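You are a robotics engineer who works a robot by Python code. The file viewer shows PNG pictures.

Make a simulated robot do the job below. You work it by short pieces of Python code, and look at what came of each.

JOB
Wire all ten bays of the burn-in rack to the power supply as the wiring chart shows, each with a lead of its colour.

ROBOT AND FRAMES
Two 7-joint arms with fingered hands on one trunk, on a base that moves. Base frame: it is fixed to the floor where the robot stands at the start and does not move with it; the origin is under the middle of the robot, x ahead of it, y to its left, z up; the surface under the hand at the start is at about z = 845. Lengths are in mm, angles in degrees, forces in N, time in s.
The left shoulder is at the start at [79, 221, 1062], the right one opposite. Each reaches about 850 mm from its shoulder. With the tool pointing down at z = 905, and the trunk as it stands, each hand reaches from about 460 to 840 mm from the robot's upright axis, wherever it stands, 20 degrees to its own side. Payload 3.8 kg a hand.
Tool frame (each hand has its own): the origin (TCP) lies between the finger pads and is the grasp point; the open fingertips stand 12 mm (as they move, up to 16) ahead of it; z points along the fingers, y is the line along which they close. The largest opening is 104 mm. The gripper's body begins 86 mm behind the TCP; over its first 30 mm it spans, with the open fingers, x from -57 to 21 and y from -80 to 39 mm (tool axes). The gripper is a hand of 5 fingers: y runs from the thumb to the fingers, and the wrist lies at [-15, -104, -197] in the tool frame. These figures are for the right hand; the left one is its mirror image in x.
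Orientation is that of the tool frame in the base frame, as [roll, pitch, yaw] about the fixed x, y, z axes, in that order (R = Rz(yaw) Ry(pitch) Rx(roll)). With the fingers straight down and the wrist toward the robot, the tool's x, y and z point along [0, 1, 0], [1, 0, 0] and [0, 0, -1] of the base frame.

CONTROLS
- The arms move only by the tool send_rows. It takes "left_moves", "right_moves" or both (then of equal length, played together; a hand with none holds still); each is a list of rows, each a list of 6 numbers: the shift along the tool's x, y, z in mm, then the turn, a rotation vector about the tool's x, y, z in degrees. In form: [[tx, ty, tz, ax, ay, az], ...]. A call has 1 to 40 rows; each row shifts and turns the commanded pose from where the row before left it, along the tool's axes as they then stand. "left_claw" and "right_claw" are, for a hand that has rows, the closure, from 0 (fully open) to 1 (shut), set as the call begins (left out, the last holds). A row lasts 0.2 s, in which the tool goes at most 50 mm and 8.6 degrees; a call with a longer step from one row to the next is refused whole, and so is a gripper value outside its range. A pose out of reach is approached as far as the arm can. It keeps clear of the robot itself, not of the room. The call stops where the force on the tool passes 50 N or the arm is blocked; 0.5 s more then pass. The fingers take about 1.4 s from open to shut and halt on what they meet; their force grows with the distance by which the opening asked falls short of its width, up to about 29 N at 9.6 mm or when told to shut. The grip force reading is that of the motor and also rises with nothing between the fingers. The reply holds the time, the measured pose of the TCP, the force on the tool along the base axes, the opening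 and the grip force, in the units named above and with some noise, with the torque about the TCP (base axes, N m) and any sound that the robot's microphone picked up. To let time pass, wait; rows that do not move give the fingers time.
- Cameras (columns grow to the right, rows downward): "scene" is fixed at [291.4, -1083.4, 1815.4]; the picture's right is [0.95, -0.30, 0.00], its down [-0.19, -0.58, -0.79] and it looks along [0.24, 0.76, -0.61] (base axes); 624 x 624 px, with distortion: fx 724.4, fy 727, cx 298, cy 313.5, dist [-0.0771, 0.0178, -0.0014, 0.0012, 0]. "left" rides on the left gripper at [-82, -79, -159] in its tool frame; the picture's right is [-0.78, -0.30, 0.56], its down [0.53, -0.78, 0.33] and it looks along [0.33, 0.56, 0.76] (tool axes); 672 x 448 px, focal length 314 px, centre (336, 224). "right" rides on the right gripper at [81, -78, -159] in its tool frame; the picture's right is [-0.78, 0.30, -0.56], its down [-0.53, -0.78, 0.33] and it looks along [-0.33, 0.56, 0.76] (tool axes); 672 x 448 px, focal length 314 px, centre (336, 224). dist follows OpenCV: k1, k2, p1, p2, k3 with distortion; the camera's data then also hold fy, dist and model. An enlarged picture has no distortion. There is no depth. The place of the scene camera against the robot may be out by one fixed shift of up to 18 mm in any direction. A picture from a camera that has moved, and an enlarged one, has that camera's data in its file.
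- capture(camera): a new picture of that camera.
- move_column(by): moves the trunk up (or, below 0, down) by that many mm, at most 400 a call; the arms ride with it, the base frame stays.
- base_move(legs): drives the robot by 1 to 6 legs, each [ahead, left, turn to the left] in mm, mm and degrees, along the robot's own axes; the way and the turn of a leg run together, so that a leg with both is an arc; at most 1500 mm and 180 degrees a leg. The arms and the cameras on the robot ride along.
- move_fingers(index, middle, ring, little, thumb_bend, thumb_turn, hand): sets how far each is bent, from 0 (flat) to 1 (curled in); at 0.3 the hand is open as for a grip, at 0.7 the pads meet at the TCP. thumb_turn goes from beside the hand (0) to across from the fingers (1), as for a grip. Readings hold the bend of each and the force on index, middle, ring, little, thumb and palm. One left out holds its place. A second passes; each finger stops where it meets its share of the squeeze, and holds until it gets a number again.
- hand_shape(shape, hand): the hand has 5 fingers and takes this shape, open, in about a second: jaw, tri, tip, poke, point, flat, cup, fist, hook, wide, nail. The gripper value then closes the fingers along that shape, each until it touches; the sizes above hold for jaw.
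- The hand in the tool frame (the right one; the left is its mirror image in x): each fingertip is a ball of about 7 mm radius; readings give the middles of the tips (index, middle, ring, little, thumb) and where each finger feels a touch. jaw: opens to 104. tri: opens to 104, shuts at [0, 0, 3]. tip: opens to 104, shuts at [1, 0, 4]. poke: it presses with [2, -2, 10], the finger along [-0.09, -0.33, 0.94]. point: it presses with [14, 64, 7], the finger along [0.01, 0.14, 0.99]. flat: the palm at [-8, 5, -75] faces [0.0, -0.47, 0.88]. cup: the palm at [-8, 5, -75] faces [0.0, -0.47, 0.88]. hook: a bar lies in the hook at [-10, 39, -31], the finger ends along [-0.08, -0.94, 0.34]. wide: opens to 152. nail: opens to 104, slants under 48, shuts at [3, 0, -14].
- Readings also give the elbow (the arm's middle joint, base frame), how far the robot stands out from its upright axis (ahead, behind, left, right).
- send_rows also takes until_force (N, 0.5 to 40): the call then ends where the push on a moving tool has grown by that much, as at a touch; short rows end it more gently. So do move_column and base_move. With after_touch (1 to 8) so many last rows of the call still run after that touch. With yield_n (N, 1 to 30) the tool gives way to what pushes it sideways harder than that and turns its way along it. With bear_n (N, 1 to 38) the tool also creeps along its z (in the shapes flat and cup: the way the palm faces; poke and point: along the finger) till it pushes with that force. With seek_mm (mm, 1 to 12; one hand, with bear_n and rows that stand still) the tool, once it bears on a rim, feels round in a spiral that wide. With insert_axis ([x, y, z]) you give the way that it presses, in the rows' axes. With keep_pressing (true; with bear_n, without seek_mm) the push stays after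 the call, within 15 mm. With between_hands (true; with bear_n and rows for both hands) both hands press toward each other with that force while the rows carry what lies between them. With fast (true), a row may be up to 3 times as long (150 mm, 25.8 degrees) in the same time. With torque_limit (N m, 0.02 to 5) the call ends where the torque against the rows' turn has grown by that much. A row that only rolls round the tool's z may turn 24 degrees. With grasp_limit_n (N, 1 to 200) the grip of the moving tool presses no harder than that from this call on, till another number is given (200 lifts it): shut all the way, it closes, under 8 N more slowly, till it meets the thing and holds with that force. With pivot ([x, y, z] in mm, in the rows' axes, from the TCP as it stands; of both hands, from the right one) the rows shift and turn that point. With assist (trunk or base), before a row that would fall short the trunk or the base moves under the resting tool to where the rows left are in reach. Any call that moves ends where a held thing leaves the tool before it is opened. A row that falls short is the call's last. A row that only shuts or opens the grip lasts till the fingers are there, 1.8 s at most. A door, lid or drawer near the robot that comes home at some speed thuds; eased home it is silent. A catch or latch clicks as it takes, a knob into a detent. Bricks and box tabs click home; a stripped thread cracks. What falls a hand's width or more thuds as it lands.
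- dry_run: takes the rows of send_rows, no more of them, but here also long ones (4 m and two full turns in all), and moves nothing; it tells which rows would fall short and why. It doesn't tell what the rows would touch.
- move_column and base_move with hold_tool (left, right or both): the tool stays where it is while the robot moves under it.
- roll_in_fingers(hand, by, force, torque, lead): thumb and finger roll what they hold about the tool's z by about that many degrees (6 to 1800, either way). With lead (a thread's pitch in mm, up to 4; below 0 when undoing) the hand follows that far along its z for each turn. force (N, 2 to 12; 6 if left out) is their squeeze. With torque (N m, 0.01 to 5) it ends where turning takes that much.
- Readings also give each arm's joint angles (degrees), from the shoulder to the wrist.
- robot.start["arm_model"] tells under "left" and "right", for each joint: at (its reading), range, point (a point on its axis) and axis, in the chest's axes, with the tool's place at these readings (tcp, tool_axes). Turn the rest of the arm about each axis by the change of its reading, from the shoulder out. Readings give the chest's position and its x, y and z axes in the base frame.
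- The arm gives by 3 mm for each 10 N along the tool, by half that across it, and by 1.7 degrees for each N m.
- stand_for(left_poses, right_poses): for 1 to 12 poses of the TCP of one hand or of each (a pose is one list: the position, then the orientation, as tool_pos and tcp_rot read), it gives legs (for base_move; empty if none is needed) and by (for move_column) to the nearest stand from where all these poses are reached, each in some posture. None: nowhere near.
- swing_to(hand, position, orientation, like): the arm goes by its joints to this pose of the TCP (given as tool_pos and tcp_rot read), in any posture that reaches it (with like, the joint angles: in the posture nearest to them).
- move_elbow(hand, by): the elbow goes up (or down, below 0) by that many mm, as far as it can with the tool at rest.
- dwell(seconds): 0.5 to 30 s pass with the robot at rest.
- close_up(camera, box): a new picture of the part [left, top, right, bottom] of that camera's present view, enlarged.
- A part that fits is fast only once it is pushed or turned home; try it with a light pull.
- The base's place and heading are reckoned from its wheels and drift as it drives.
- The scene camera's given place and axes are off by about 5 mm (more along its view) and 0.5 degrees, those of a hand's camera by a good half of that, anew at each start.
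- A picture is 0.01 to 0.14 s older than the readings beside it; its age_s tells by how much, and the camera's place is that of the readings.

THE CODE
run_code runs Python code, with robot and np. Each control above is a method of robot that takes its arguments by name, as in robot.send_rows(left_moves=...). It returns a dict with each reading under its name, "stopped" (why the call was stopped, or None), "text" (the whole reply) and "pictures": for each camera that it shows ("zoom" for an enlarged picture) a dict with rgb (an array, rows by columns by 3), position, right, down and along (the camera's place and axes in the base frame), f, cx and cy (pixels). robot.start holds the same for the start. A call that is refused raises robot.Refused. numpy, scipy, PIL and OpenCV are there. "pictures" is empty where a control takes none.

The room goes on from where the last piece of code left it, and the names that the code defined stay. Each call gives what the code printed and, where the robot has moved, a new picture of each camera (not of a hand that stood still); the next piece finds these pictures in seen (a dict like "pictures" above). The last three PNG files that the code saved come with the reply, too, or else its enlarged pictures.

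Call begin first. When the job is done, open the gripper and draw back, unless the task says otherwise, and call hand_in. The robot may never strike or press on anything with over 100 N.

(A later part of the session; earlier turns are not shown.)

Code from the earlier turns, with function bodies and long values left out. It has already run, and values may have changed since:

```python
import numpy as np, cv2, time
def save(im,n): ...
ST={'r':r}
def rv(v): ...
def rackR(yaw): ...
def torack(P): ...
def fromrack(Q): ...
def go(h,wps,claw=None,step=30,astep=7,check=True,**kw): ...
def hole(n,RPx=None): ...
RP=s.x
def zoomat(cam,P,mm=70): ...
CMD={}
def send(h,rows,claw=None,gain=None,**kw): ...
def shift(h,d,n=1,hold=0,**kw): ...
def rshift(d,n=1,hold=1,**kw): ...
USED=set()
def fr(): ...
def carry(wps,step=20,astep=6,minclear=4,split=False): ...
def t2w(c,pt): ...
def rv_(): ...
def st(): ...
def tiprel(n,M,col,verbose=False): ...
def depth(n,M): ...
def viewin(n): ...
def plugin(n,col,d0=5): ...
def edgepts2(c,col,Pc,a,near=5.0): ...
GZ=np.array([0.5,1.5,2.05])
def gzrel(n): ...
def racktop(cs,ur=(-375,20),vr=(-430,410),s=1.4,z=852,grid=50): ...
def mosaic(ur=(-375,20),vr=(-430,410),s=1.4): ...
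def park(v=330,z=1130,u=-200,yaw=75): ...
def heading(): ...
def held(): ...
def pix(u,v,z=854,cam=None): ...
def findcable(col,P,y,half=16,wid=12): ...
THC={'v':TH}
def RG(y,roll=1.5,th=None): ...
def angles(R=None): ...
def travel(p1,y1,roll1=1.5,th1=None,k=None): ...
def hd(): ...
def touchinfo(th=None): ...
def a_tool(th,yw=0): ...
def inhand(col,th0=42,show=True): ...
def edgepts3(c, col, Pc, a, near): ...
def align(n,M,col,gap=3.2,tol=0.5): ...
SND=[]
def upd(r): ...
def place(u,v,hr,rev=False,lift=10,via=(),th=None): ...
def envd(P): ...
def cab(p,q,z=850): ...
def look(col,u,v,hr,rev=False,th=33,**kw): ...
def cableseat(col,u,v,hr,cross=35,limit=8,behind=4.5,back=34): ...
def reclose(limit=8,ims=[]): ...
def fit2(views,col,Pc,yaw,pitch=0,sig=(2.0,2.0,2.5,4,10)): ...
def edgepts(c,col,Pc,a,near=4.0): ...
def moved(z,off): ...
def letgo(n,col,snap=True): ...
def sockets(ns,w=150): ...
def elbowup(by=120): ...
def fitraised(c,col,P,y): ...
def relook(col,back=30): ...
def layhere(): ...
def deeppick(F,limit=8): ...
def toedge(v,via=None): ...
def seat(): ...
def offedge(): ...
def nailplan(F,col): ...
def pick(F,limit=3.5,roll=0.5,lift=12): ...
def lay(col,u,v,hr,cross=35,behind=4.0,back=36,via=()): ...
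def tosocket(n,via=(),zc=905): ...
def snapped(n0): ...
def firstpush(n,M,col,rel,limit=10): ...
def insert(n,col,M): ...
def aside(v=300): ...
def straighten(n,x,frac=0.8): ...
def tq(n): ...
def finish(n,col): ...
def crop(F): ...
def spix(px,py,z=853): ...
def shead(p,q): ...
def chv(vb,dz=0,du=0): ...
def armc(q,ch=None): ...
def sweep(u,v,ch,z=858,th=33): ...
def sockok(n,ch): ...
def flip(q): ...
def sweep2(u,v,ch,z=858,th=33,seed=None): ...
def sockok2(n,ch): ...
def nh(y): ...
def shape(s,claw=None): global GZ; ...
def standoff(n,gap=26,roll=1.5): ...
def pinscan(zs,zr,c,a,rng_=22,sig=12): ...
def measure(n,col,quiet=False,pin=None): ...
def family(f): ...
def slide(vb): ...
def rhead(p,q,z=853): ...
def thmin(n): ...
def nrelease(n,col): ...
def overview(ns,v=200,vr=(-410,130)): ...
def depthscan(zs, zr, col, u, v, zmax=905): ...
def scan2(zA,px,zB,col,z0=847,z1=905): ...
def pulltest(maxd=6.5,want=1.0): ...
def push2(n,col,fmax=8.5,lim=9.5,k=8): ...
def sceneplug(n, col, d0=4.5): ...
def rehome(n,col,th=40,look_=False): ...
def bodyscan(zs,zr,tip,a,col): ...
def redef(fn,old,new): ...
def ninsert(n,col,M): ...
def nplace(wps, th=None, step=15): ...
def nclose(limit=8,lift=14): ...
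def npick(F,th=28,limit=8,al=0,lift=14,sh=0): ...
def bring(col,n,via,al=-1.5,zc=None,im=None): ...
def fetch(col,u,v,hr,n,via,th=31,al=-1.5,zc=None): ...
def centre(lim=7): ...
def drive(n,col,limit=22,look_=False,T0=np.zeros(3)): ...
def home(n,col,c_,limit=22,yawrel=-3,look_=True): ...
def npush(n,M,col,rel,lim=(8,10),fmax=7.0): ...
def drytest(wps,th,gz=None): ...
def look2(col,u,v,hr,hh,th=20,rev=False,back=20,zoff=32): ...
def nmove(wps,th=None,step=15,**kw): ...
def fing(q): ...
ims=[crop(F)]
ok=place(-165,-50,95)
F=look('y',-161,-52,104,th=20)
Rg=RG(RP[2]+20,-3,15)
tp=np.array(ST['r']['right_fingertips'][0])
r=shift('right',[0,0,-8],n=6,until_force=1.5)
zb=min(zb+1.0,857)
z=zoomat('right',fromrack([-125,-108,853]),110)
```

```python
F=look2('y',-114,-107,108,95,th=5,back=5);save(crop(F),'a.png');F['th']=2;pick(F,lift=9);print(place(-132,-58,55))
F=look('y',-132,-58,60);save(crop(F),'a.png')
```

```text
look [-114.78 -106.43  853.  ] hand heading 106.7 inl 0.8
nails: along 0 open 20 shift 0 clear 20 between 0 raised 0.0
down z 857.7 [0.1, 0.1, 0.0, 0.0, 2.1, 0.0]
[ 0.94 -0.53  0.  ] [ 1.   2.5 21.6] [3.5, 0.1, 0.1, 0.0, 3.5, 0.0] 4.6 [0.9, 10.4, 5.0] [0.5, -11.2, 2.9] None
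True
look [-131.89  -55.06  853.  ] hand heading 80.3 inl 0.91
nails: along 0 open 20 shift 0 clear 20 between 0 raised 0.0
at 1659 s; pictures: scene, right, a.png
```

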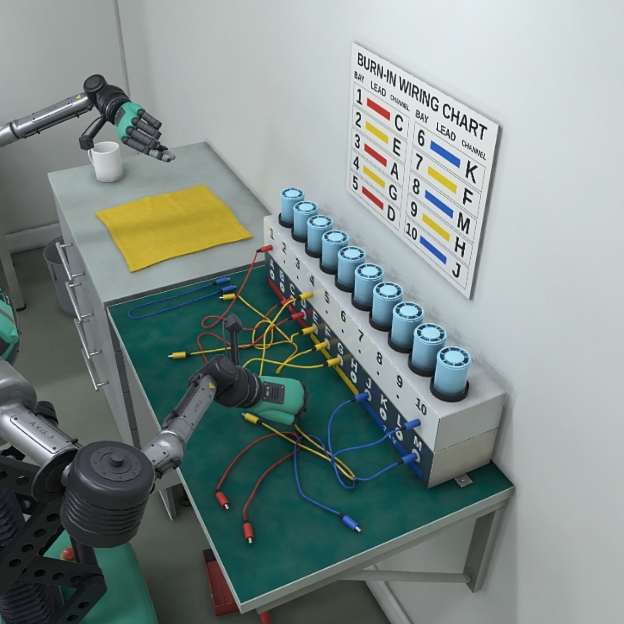

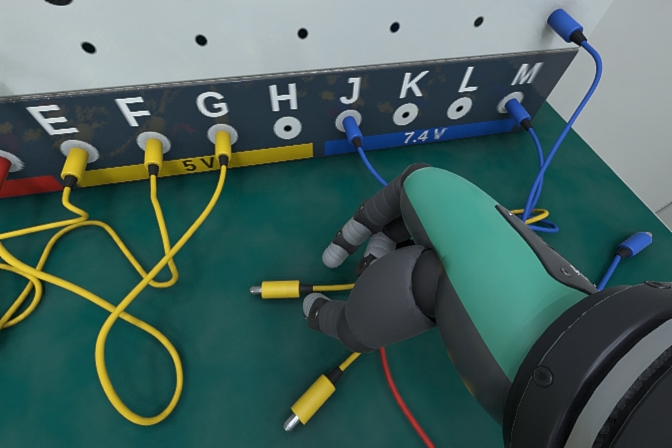

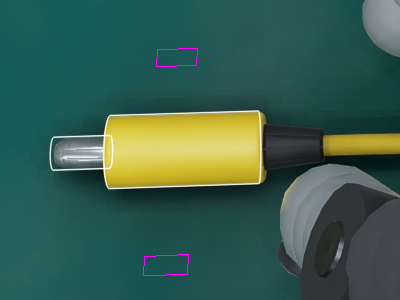

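```python
shape('nail');npick(F,th=29,al=-1);M=bring('y','H',[(-120,-70,895)],al=-1)
```

```text
down 852.8 [1.8, 0.1, 0.0, 0.0, 0.8, 0.0] [ 0.49 -0.74  2.48] [[-2.9, 19.5, -7.9], None, None, None, [-2.0, -22.1, -7.1]]
[-0.08 -0.08 -0.12] [-0.1  1.2 21.6] [3.7, 0.0, 0.1, 0.0, 3.6, 0.0] 6.4 [3.3, 8.4, -12.8] [2.9, -13.2, -14.6] None
[-0.01 -0.2  -0.16] [ 1.4  1.1 22.5] [3.5, 0.1, 0.0, 0.0, 3.6, 0.0] 5.8 [3.6, 9.3, -13.0] [2.9, -13.2, -14.6] None
H tip rel [-19.57   2.18   1.68] yaw 3.0 pitch 4.8 n [28.2 12.7] pin (np.float64(0.98), np.float64(-2.0), 0, True) pnp ['6', '7', '8', 'H', 'K'] scene True hold [  3.7   -0.23 -11.84] 24.8 5.1
[ 79.1  23.  -90.1  73.2  35.2 -95.1 155.6] [ 5.5 29.9  1.6]
at 1674 s; pictures: scene, right, a.png
```

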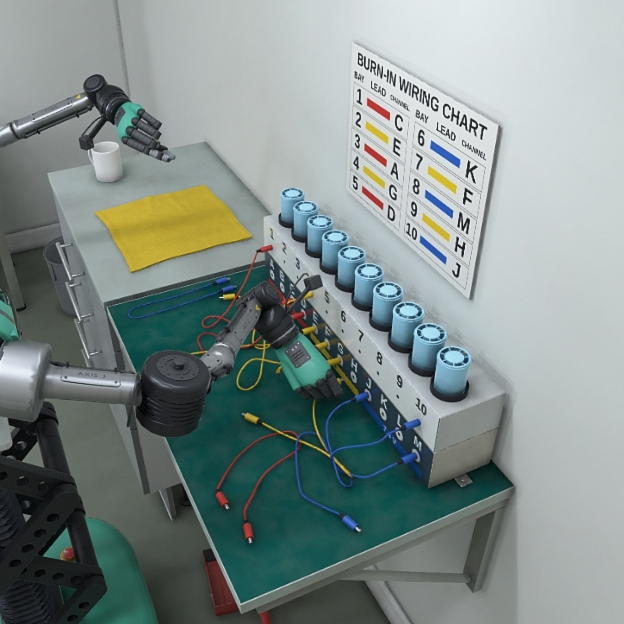

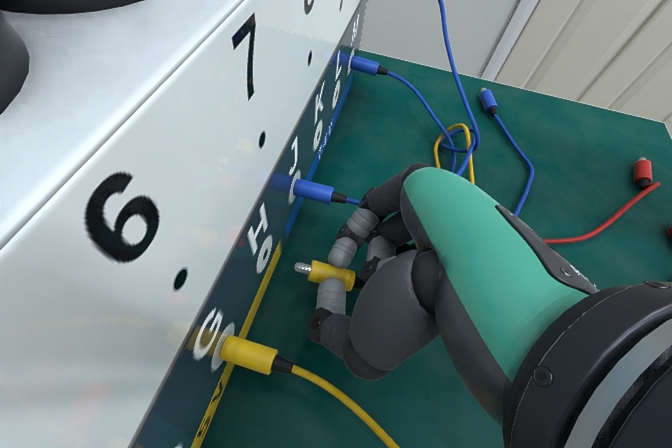

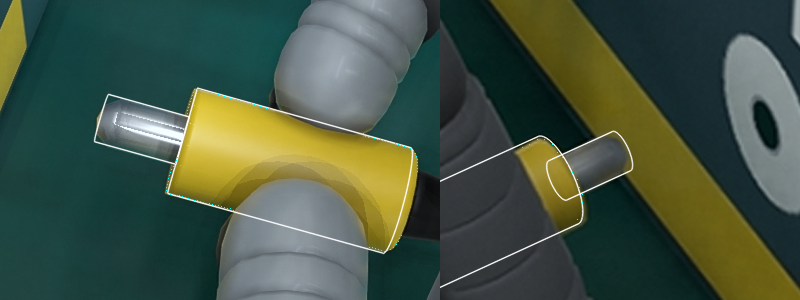

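```python
ninsert('H','y',M);overview(['H'],100,(-410,230))
```

```text
align [[-5.7, 0.3, -0.1], [-2.8, -0.3, -0.8], [-2.7, -0.0, 0.1]]
pitch 5.1 turned 2.5 lifted 7.6
   ([-1.0, -0.2, -0.2], [2.6, 1.7, 22.5], [-22.5, 1.1, 0.6])
   ([-0.3, -0.5, -0.3], [2.9, 1.7, 22.5], [-22.1, 1.1, 4.9])
   ([-2.3, -0.8, -0.4], [3.7, 2.2, 22.5], [-20.5, 1.6, 5.5])
   ([-3.2, 0.5, 0.0], [4.6, 3.1, 22.5], [-19.5, 1.4, 5.6])
   ([-4.8, -0.4, -0.1], [4.7, 3.9, 22.5], [-18.0, 1.4, 5.4])
   ([-5.3, 0.5, 0.2], [6.4, 4.7, 21.9], [-17.5, 1.8, 5.5])
   ([-5.6, 0.4, -0.1], [5.6, 5.2, 22.0], [-15.3, 1.6, 6.3])
   ([-6.0, 0.5, -0.3], [6.2, 5.5, 22.0], [-14.0, 1.8, 5.9])
   ([-5.2, -0.6, -0.2], [4.9, 4.8, 22.6], [-12.1, 2.2, 5.5])
depth [4.73 3.26 6.65]
pull test True [-3.7, -1.8, 0.4, 0.5, 2.0]
scene sees plug 1.0
half in [ 4.   -0.09  1.05] [-17.69   0.03  -0.36]
   touch [ 0.8  0.4 21.3]
   pinch at [-21.11   0.32   1.01]
SOUND ['heard: snap']
regrip [-0.   2.1 19.7] snap True max -13.7
pull 4.1 then [9.34 2.01 1.84]
at 1718 s; pictures: scene, right, a.png
```

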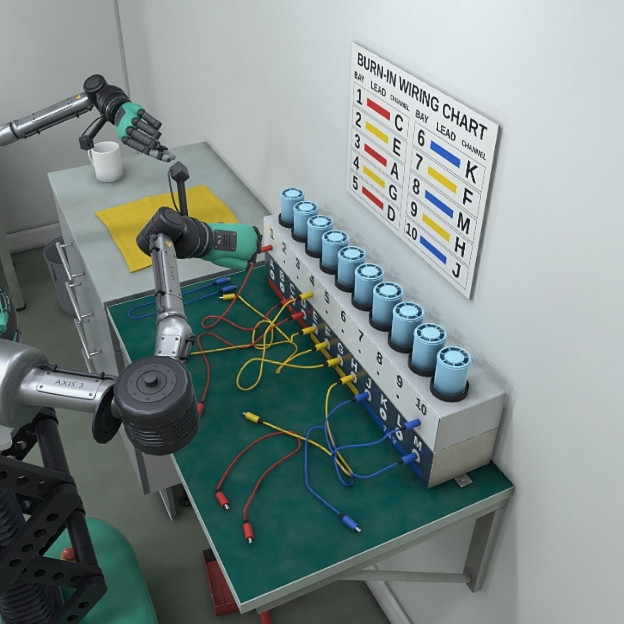

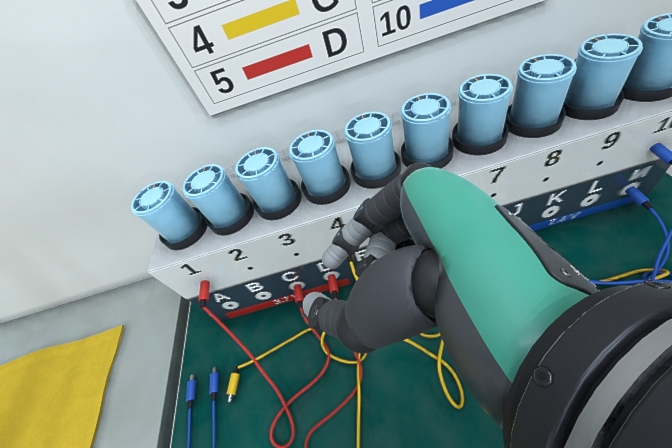

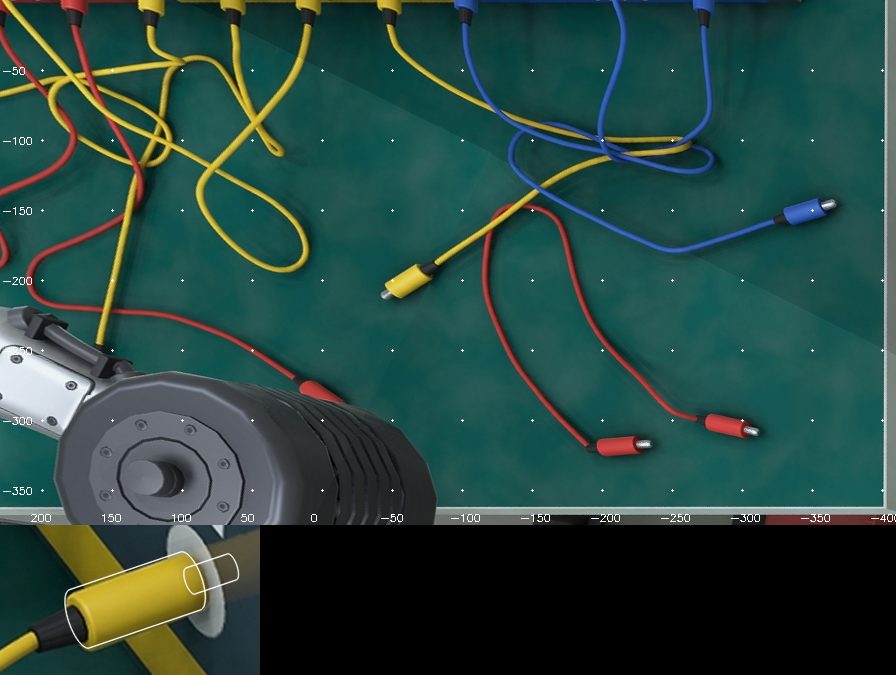

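```python
slide(230);aside(380);save(mosaic((-350,0),(-60,400),2.2),'a.png')
```

```text
base None [-14.9, 60.2, 6.8] [-681.4   225.61    0.  ]
locate ['2', '3', 'A', 'B', '5', '7', '9', 'L'] [-0.76 -0.76  0.13 -1.7 ] rms 0.32
[ 0.09 -1.57 -0.   -1.7 ]
at 1727 s; pictures: scene, right, left, a.png
```

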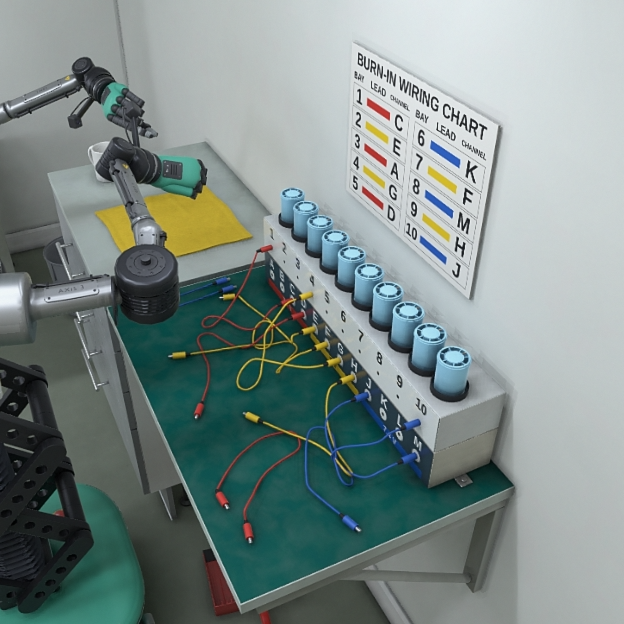

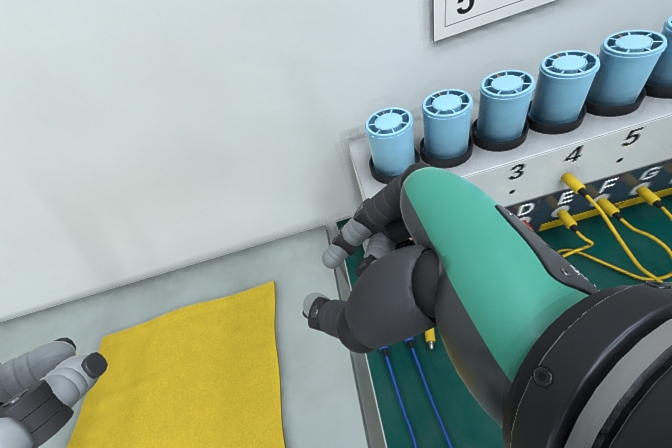

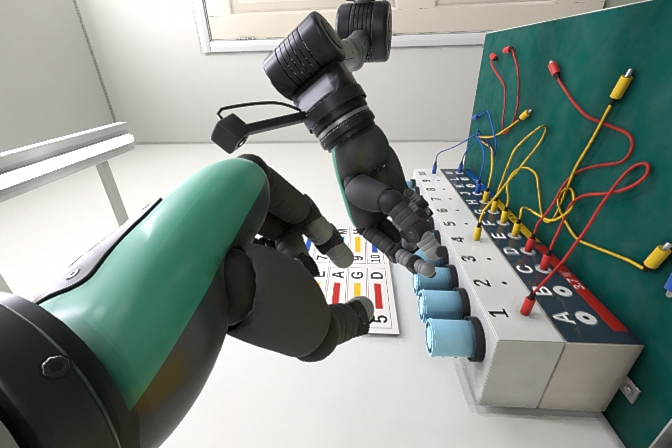

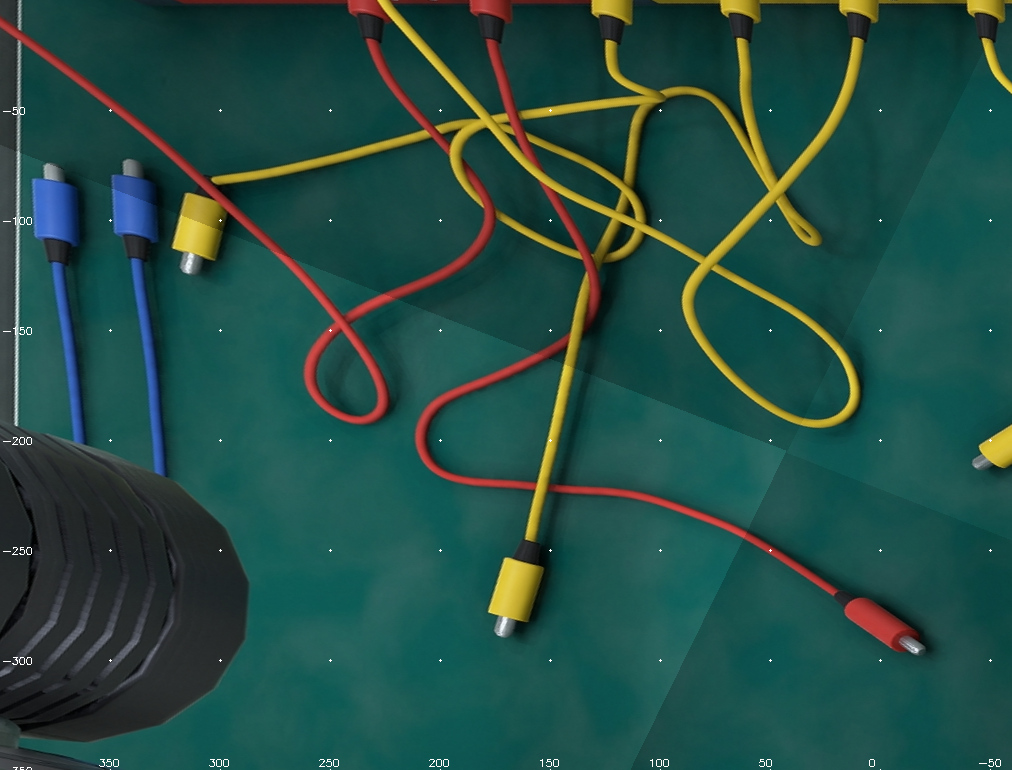

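```python
carry(travel(fromrack([-220,120,1000]),RP[2]+110,1.0,33),step=40,astep=8)
M=fetch('y',-267,165,165,'7',[(-250,100,900),(-220,0,935),(-170,-100,970),(-140,-130,975)]);print(fr())
```

```text
look [-270.56  164.98  853.  ] hand heading 163.6 inl 0.89
nails: along 0 open 20 shift 0 clear 20 between 0 raised 0.0
down 853.5 [0.1, 0.0, 0.0, 0.1, 0.0, 0.0] [-0.67 -0.55  2.42] None
[-0.07 -0.23 -0.28] [ 3.   3.3 21.3] [7.0, 0.0, 0.0, 0.1, 6.9, 0.0] 4.8 [3.7, 8.6, -13.3] [2.8, -12.7, -15.0] None
[ 0.09  0.21 -0.15] [ 2.6  2.9 21.3] [6.7, 0.1, 0.0, 0.1, 6.9, 0.0] 4.2 [5.1, 8.3, -13.0] [2.5, -13.0, -15.2] None
7 tip rel [-18.37  -0.18  -0.09] yaw -2.5 pitch 6.6 n [23.6 11.2] pin (np.float64(0.22), np.float64(-0.5), -1.2, False) pnp ['6', '7', '8', '9', 'K'] scene True hold [ 3.69  0.31 -9.9 ] 21.8 -0.4
[ 79.2  43.9 -78.2  84.5  34.2 -94.6 139.5] [ 5.5 28.9  1.5]
[ 0.09  0.21 -0.15]
at 1755 s; pictures: scene, right, a.png
```

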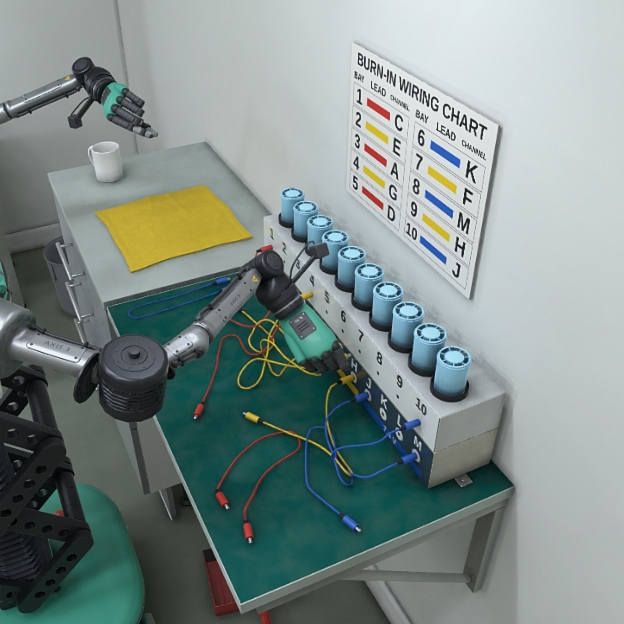

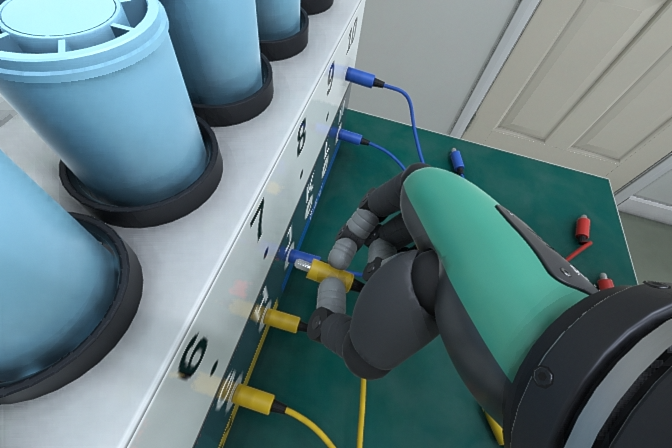

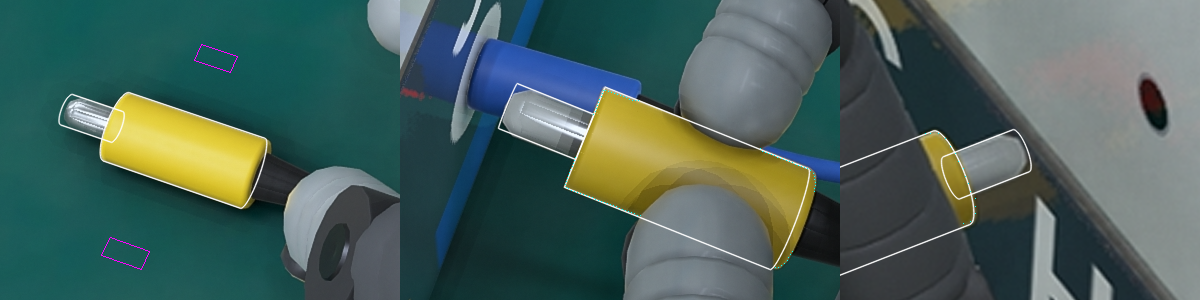

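```python
ninsert('7','y',M);overview(['7'],230,(-130,400))
```

```text
align [[-5.5, 0.9, -0.2], [-3.5, 0.2, 0.4]]
pitch 7.8 turned 10.9 lifted 1.9
   ([-2.5, -0.1, 0.0], [3.3, 3.8, 19.4], [-22.0, 1.3, 0.7])
   ([-2.3, 0.2, -0.0], [1.9, 7.9, 20.4], [-23.0, -0.4, 7.0])
   ([-3.8, 0.0, 0.3], [2.9, 7.7, 22.0], [-21.8, 0.4, 5.9])
   ([-4.0, 0.7, 0.3], [3.5, 7.6, 22.0], [-22.2, -0.1, 7.0])
   ([-3.2, -0.1, 0.9], [3.6, 8.3, 22.0], [-19.1, -0.9, 7.2])
   ([-3.6, -0.3, -0.0], [6.2, 7.3, 21.2], [-17.9, -0.1, 8.6])
   ([-3.2, -0.1, 0.1], [7.7, 7.8, 19.9], [-16.3, -0.3, 7.3])
   ([-0.7, -0.0, 1.9], None, [-13.5, 1.1, 7.6])
depth [2.19 1.85 5.16]
Traceback (most recent call last):
  File "code201", line 1, in <module>
    ninsert('7','y',M);overview(['7'],230,(-130,400))
    ~~~~~~~^^^^^^^^^^^
RuntimeError: lost
at 1769 s; pictures: scene, right, a.png
```

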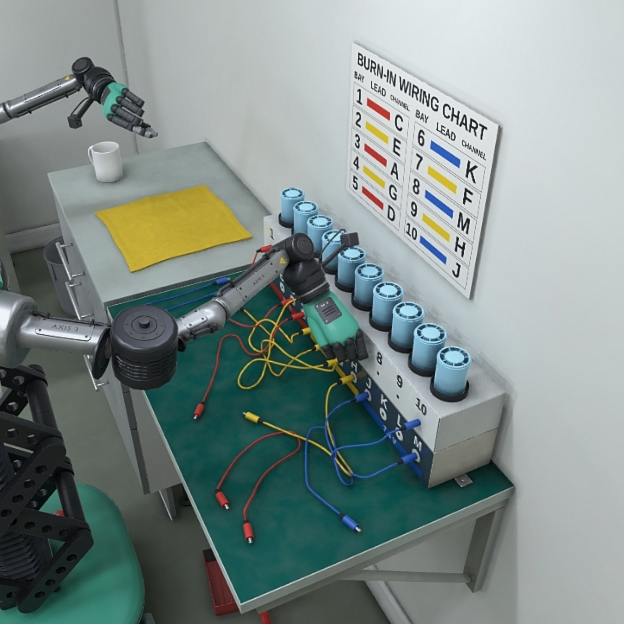

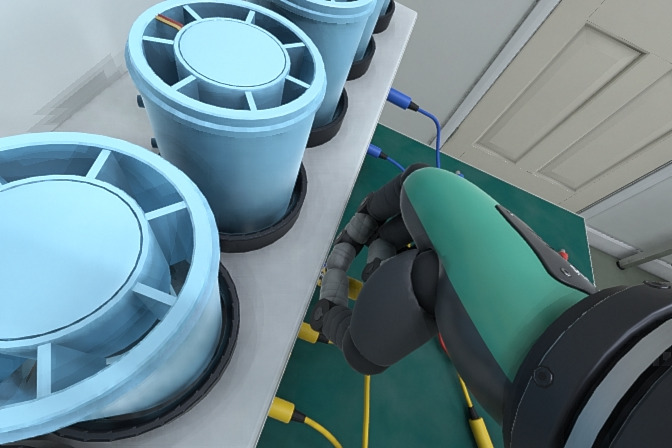

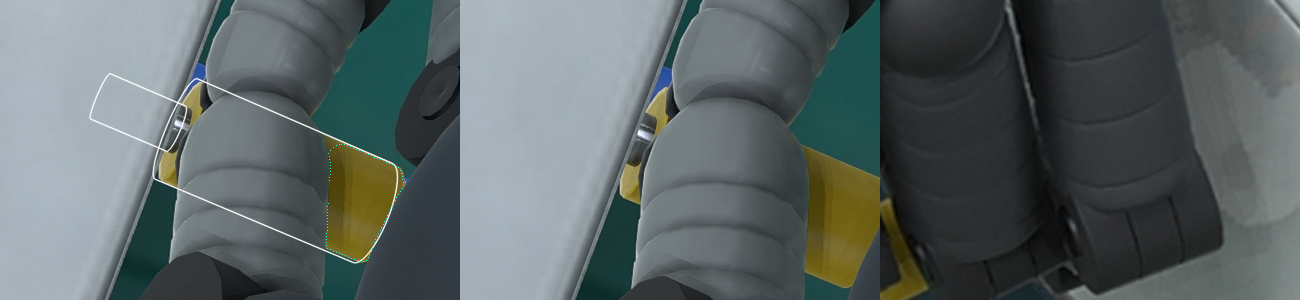

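```python
send('right',[[0]*6]*1,claw=0.93,grasp_limit_n=4);send('right',[[0]*6]*2,claw=0.80);print(fr(),gzrel('7'))
x,im,c_=plugin('7','y',3);print(x,torack(c_)-torack(hole('7')),SND[-1]);save(np.hstack([im,viewin('7')[:,:420]]),'a.png')
```

```text
[ 0.35  0.27 -0.03] [-13.24   1.06   6.51]
[-0.38  6.53 15.66] [-21.13  -2.4   -5.91] (1710.7, ['heard: snap'])
at 1771 s; pictures: scene, right, a.png
```

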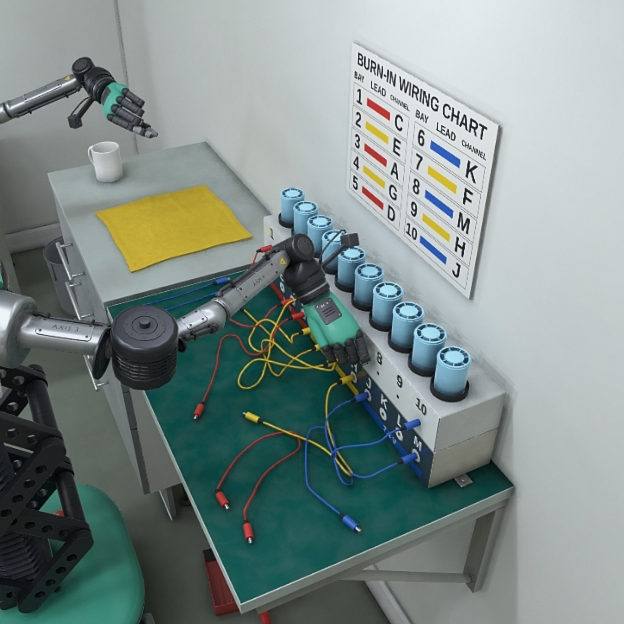

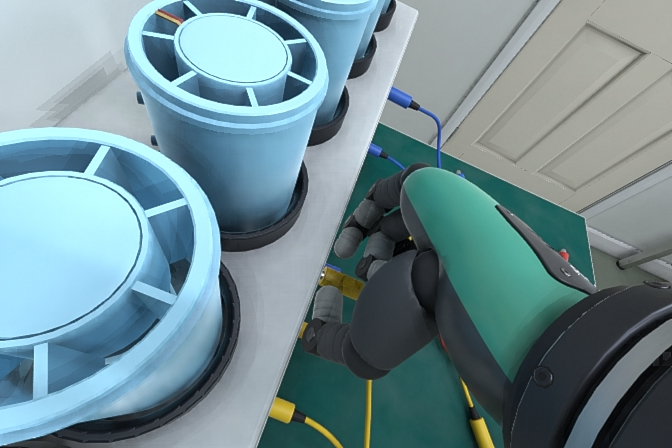

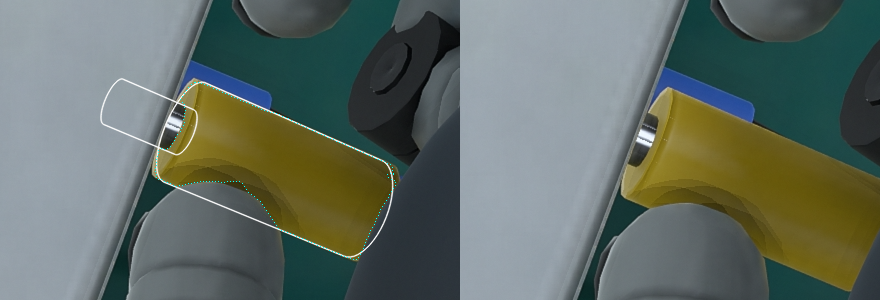

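```python
g=gzrel('7');p,R=CMD['right'];Rn=RG(RP[2]+0,1.5,37);Rr=rackR(RP[2]);G0=p+R@GZ
go('right',[(G0+Rr@np.array([-7,-1.5,2])-Rn@GZ,Rn)],step=4,astep=4,check=False);send('right',[[0]*6]);THC['v']=21
x,im,c_=plugin('7','y',3);cr=torack(c_)-torack(hole('7'));print(x,cr,gzrel('7'),fr());save(np.hstack([im,viewin('7')]),'a.png')
```

```text
[ 2.71 -0.57 -0.5 ] [-18.99   0.2    0.18] [-17.09  -0.48  10.49] [-0.28  0.26  0.05]
at 1773 s; pictures: scene, right, a.png
```

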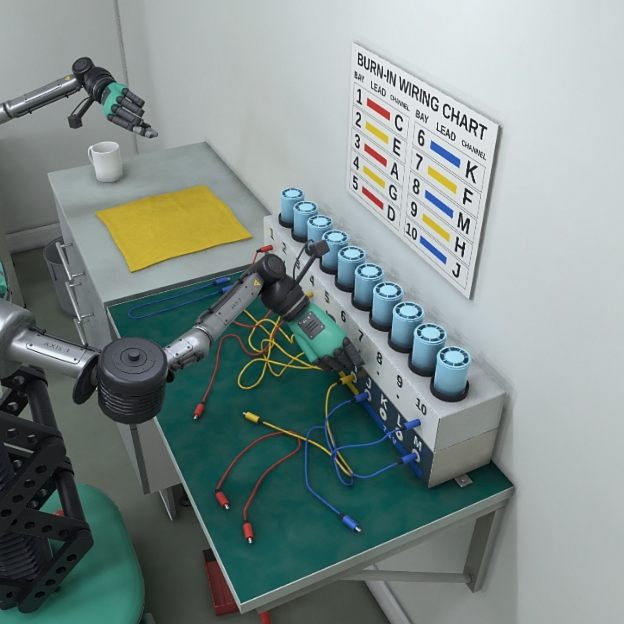

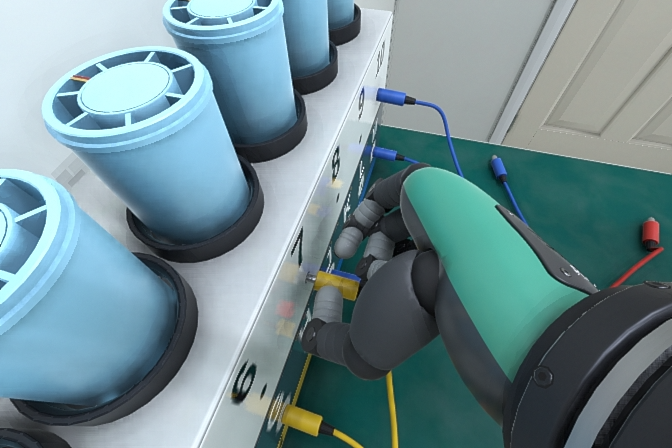

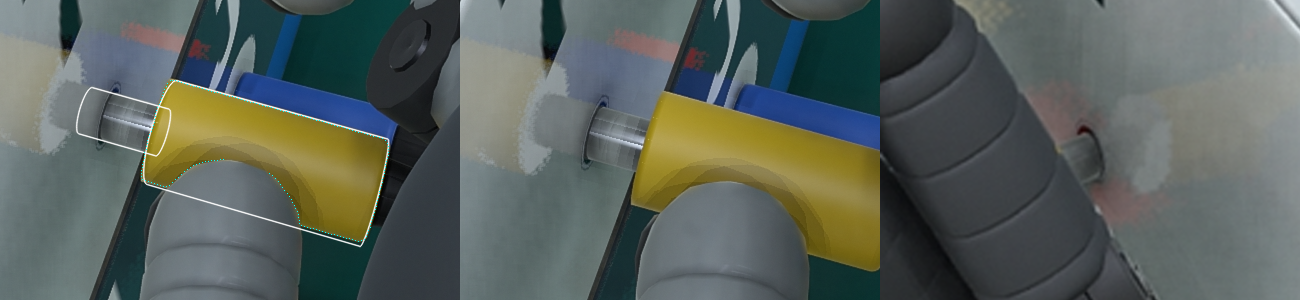

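```python
THC['v']=31;tg=np.array([-20.5,-0.3,-1.8])
for i in range(3):
    g=gzrel('7');print(g,fr())
    if np.linalg.norm(g-tg)<1.0:break
    rshift((tg-g)*(0.9 if i==0 else 0.6),n=4 if i==0 else 1,hold=1)
send('right',[[0]*6]*5,claw=1.0,grasp_limit_n=6);st();x,im,c_=plugin('7','y',3);print(x,gzrel('7'));save(np.hstack([im,viewin('7')[:,420:]]),'a.png')
```

```text
[-17.09  -0.48  10.51] [-0.28  0.26  0.05]
[-21.11  -0.81  -0.76] [ 0.2  -0.03  0.9 ]
[-20.57   0.25  -1.01] [-0.22  0.63 -0.7 ]
[-0.48  0.03  0.13] [-0.5  2.1 21.8] [5.8, 0.0, 0.0, 0.0, 6.0, 0.1] 6.4 [3.7, 7.8, -13.2] [2.9, -14.0, -15.2] None
[ 2.79 -0.5   0.09] [-20.87   0.19  -1.  ]
at 1777 s; pictures: scene, right, a.png
```

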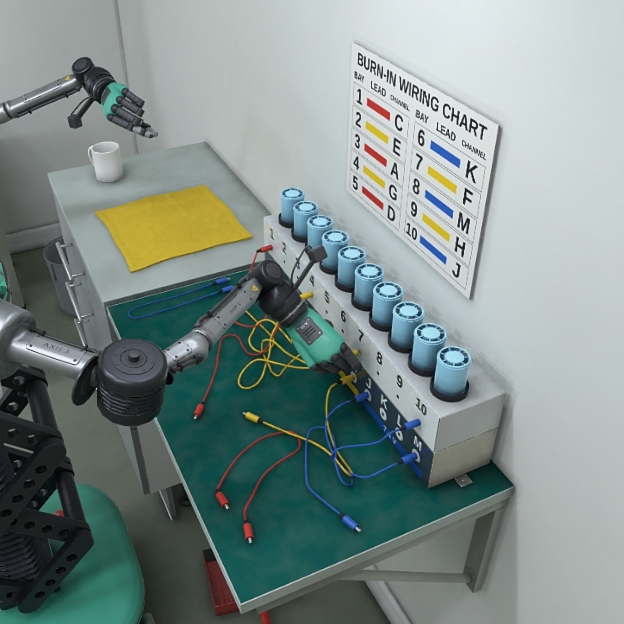

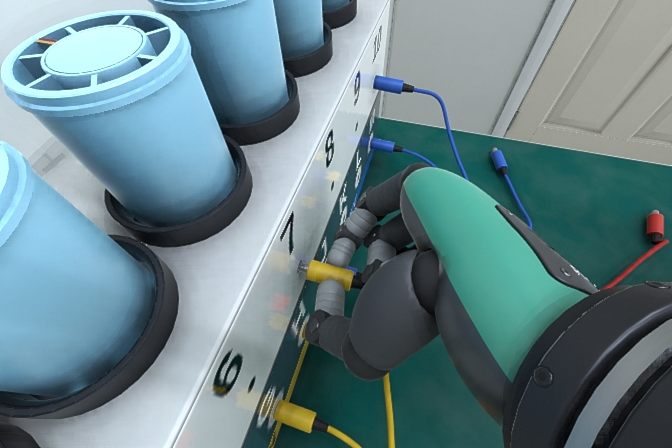

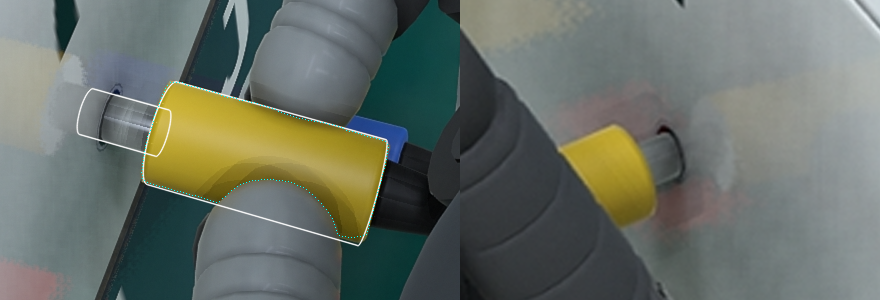

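```python
def turnabout(n,deg):
    w=rackR(RP[2])[:,1]*deg;p,R=CMD['right'];H=hole(n);go('right',[(H+rv(w)@(p-H),rv(w)@R)],step=2,astep=2,check=False)
def nfinish(n,col,x):
    v1=viewin(n)
    if not held(): save(v1,'a.png');raise RuntimeError('lost')
    ok,lg=pulltest(want=1.2);print('pull test',ok,lg)
    if not ok or x[0]<(2.5 if n.isdigit() else 3.4): save(v1,'a.png');raise RuntimeError('not started')
    rshift([3.0,0,0],hold=2);USED.add(n);send('right',[[0]*6]*2,claw=1.0,grasp_limit_n=3);send('right',[[0]*6]*3,claw=0.80)
    rshift([-10,0,12],n=1,hold=0);rshift([-25,0,16],n=1,hold=0);rehome(n,col)
rshift([1.2,0,0],hold=0);turnabout('7',7);send('right',[[0]*6]*2);st();x,im,c_=push2('7','y',k=6);nfinish('7','y',x);overview(['7'],230,(-130,400))
```

```text
[-3.08 -0.32  0.54] [ 1.3  1.1 22. ] [6.3, 0.0, 0.0, 0.0, 6.2, 0.0] 6.5 [3.7, 7.8, -13.2] [2.8, -14.2, -15.4] None
   ([-4.9, 0.8, 0.1], [-0.2, 0.8, 20.2], [3.1, 1.5, -7.7], [27.0, -8.0])
   ([-6.9, 1.0, 0.4], [0.3, 2.0, 21.3], [3.6, 11.5, 13.3], [2.0, 14.0])
   ([-7.8, 0.4, -0.0], [-0.1, 1.6, 21.3], [4.5, 4.2, -1.5], [10.0, 31.0])
pull test True [-4.8, -2.9, -1.5, 0.2, 2.2]
scene sees plug 1.0
half in [4.76 1.35 1.26] [-16.93  -0.45  -0.43]
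   touch [-0.4 -0.8 22.3]
   pinch at [-21.18  -0.4   -0.48]
SOUND ['heard: snap']
regrip [-1.2 -1.1 19.2] snap True max -16.3
pull 2.9 then [9.72 2.58 3.45]
at 1815 s; pictures: scene, right, a.png
```

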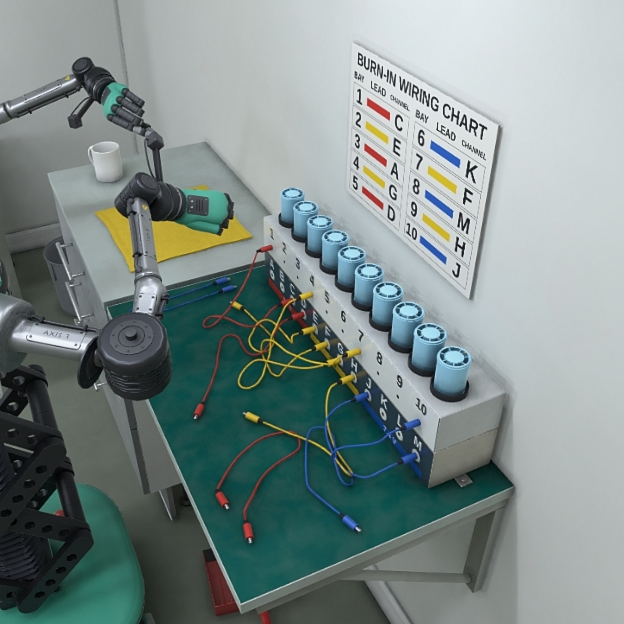

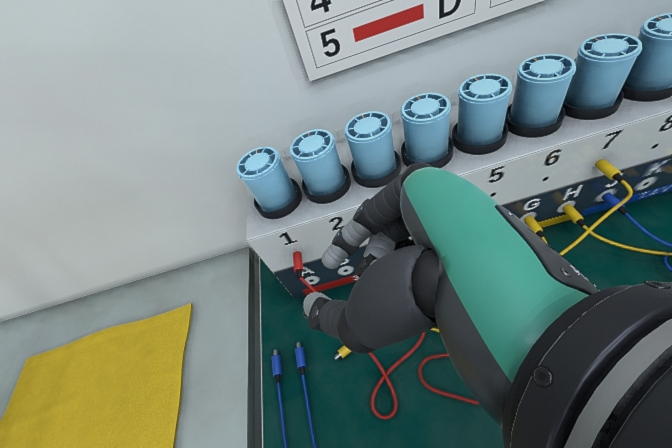

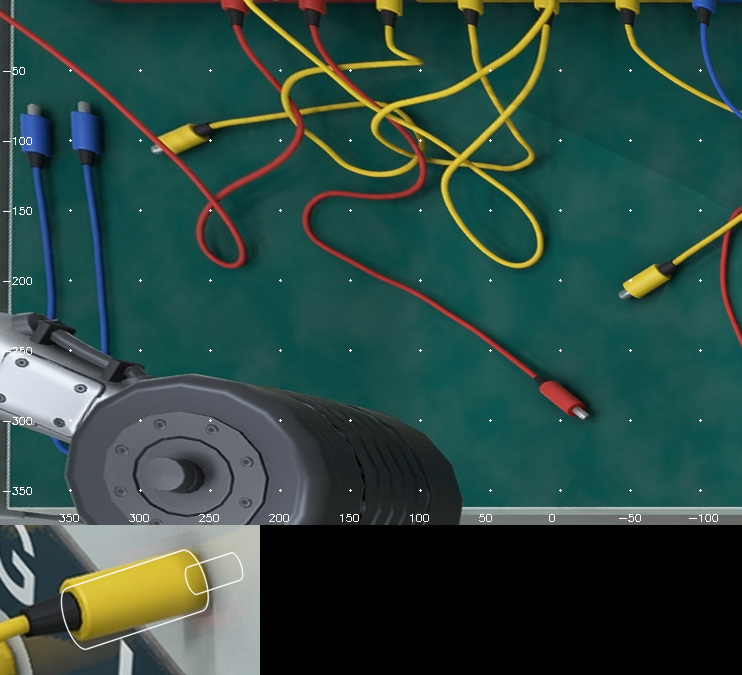

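```python
redef(nclose,"if fr()[2]>2.0:break","if fr()[2]>2.0 and (ST['r']['right_finger forces'][0]+ST['r']['right_finger forces'][4]>1.5 or fr()[2]>4.5):break")
redef(npush,"or (log[-1][2][0]>-12.5 and fr()[0]<-4.5):break","or (log[-1][2][0]>-12.5 and fr()[0]<-4.5) or np.mean(log[-1][1][:2])>5.9:break")
family('B');M=fetch('r',-285,-2,-128,'5',[(-255,-10,900),(-185,20,945)])
```

```text
swing 125 [[85.0, 110.0, -55.0, 136.0, 28.0, 5.0, 66.0], [129.0, 56.0, -77.0, 106.0, -66.0, 70.0, -3.0], [136.0, 60.0, -124.0, 126.0, -110.0, 112.0, -6.0]]
look [-289.84   -1.98  853.  ] hand heading -129.0 inl 0.9
nails: along 0 open 20 shift 0 clear 20 between 0 raised 0.0
down 852.2 [1.1, 0.0, 0.0, 0.0, 1.2, 0.0] [0.58 1.36 2.46] [[-2.6, 21.4, -8.2], None, None, None, [-2.4, -21.7, -6.6]]
[-0.07  0.1  -0.04] [ 0.6 -0.2 23.1] [3.4, 0.0, 0.0, 0.0, 3.3, 0.0] 6.0 [3.3, 9.9, -13.5] [2.1, -13.2, -14.0] None
[-0.47  0.09 -0.31] [ 1.4  2.6 22.9] [3.2, 0.0, 0.0, 0.0, 3.3, 0.1] 6.0 [3.3, 9.9, -13.5] [3.0, -13.0, -15.5] None
5 tip rel [-22.94  -0.48   1.8 ] yaw -2.3 pitch 1.6 n [26.3  4.3] pin (np.float64(0.52), np.float64(3.0), 1.2, True) pnp ['5', '6'] scene True hold [  2.05   0.78 -12.1 ] 27.4 -0.2
[ 113.3   19.3 -127.8   80.2 -108.1   82.3  -15.6] [ 5.4 29.   1.5]
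at 1846 s; pictures: scene, right, a.png
```

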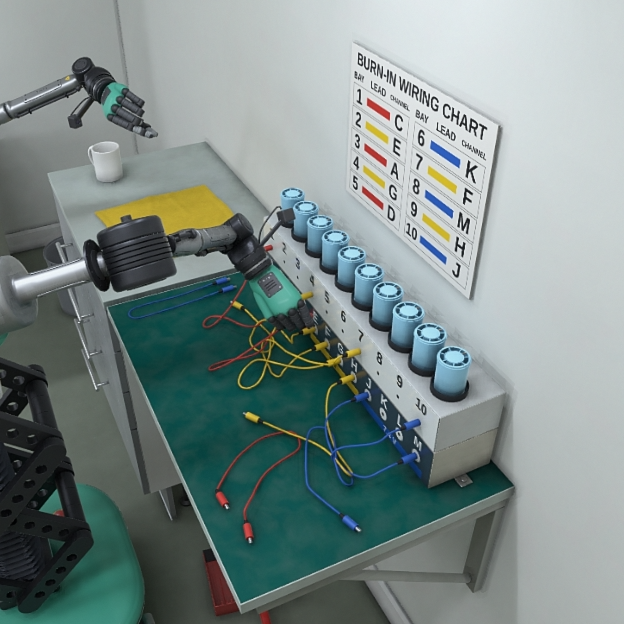

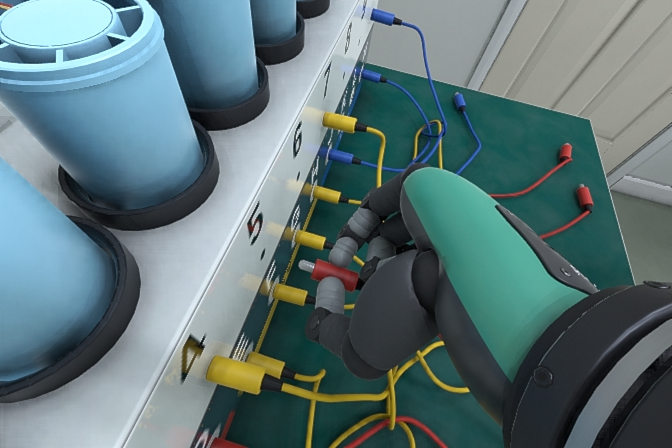

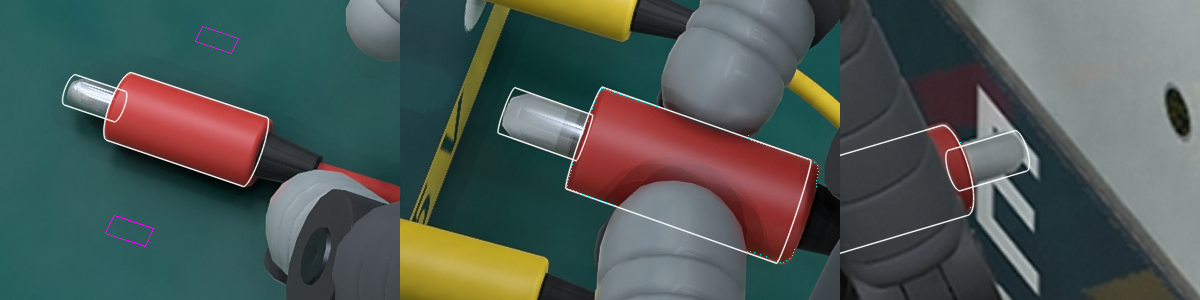

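```python
ninsert('5','r',M);overview(['5'],230,(-130,400))
```

```text
align [[-6.1, -0.2, -0.2], [-2.9, 0.4, -0.3]]
pitch 2.7 turned 7.7 lifted 0.0
   ([-1.2, -0.5, 0.0], [2.8, 2.8, 22.2], [-20.2, 2.9, 1.8])
   ([-0.3, -0.4, -0.9], [2.5, 2.5, 22.2], [-19.3, 1.8, 3.5])
   ([-2.3, -0.6, 0.0], [3.5, 4.4, 23.0], [-17.6, 1.6, 3.2])
   ([-3.1, -0.9, -0.3], [3.7, 4.0, 23.0], [-18.7, 2.2, 3.2])
   ([-3.8, 0.1, 0.2], [4.6, 4.9, 23.0], [-18.3, 0.9, 4.1])
   ([-3.4, -0.3, -0.1], [4.4, 5.7, 23.0], [-15.6, 0.3, 5.8])
   ([-3.8, 0.1, 0.2], [5.6, 6.5, 23.0], [-15.7, 0.0, 4.7])
depth [ 0.37  3.24 -0.11]
   ([-4.3, -0.6, 0.3], [5.9, 5.7, 22.0], [1.0, 2.9, -1.5], [-9.0, 6.0])
   ([-4.9, -1.2, -0.3], [6.0, 6.3, 22.2], [3.9, 5.6, 5.6], [-0.0, 5.0])
   ([-5.3, -0.7, 0.0], [6.5, 6.4, 21.2], [5.6, 0.7, -2.1], [19.0, 41.0])
   ([-4.4, 1.3, -0.8], [5.8, 8.3, 20.2], [5.8, 1.4, -1.5], [-34.0, -14.0])
   ([-6.5, 0.8, -0.4], [6.2, 8.0, 20.2], [5.5, 3.0, -4.6], [-10.0, 15.0])
pull test True [-4.3, -3.1, -2.2, -1.2, 0.3, 1.1, 2.5]
scene sees plug 1.0
half in [ 4.13  0.76 -0.12] [-17.57  -0.26   0.04]
   touch [-0.4  0.3 22.1]
   pinch at [-21.56  -0.15   0.53]
SOUND ['heard: snap']
regrip [ 0.   0.3 21.1] snap True max -11.2
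pull 2.4 then [9.27 0.61 4.01]
at 1894 s; pictures: scene, right, a.png
```

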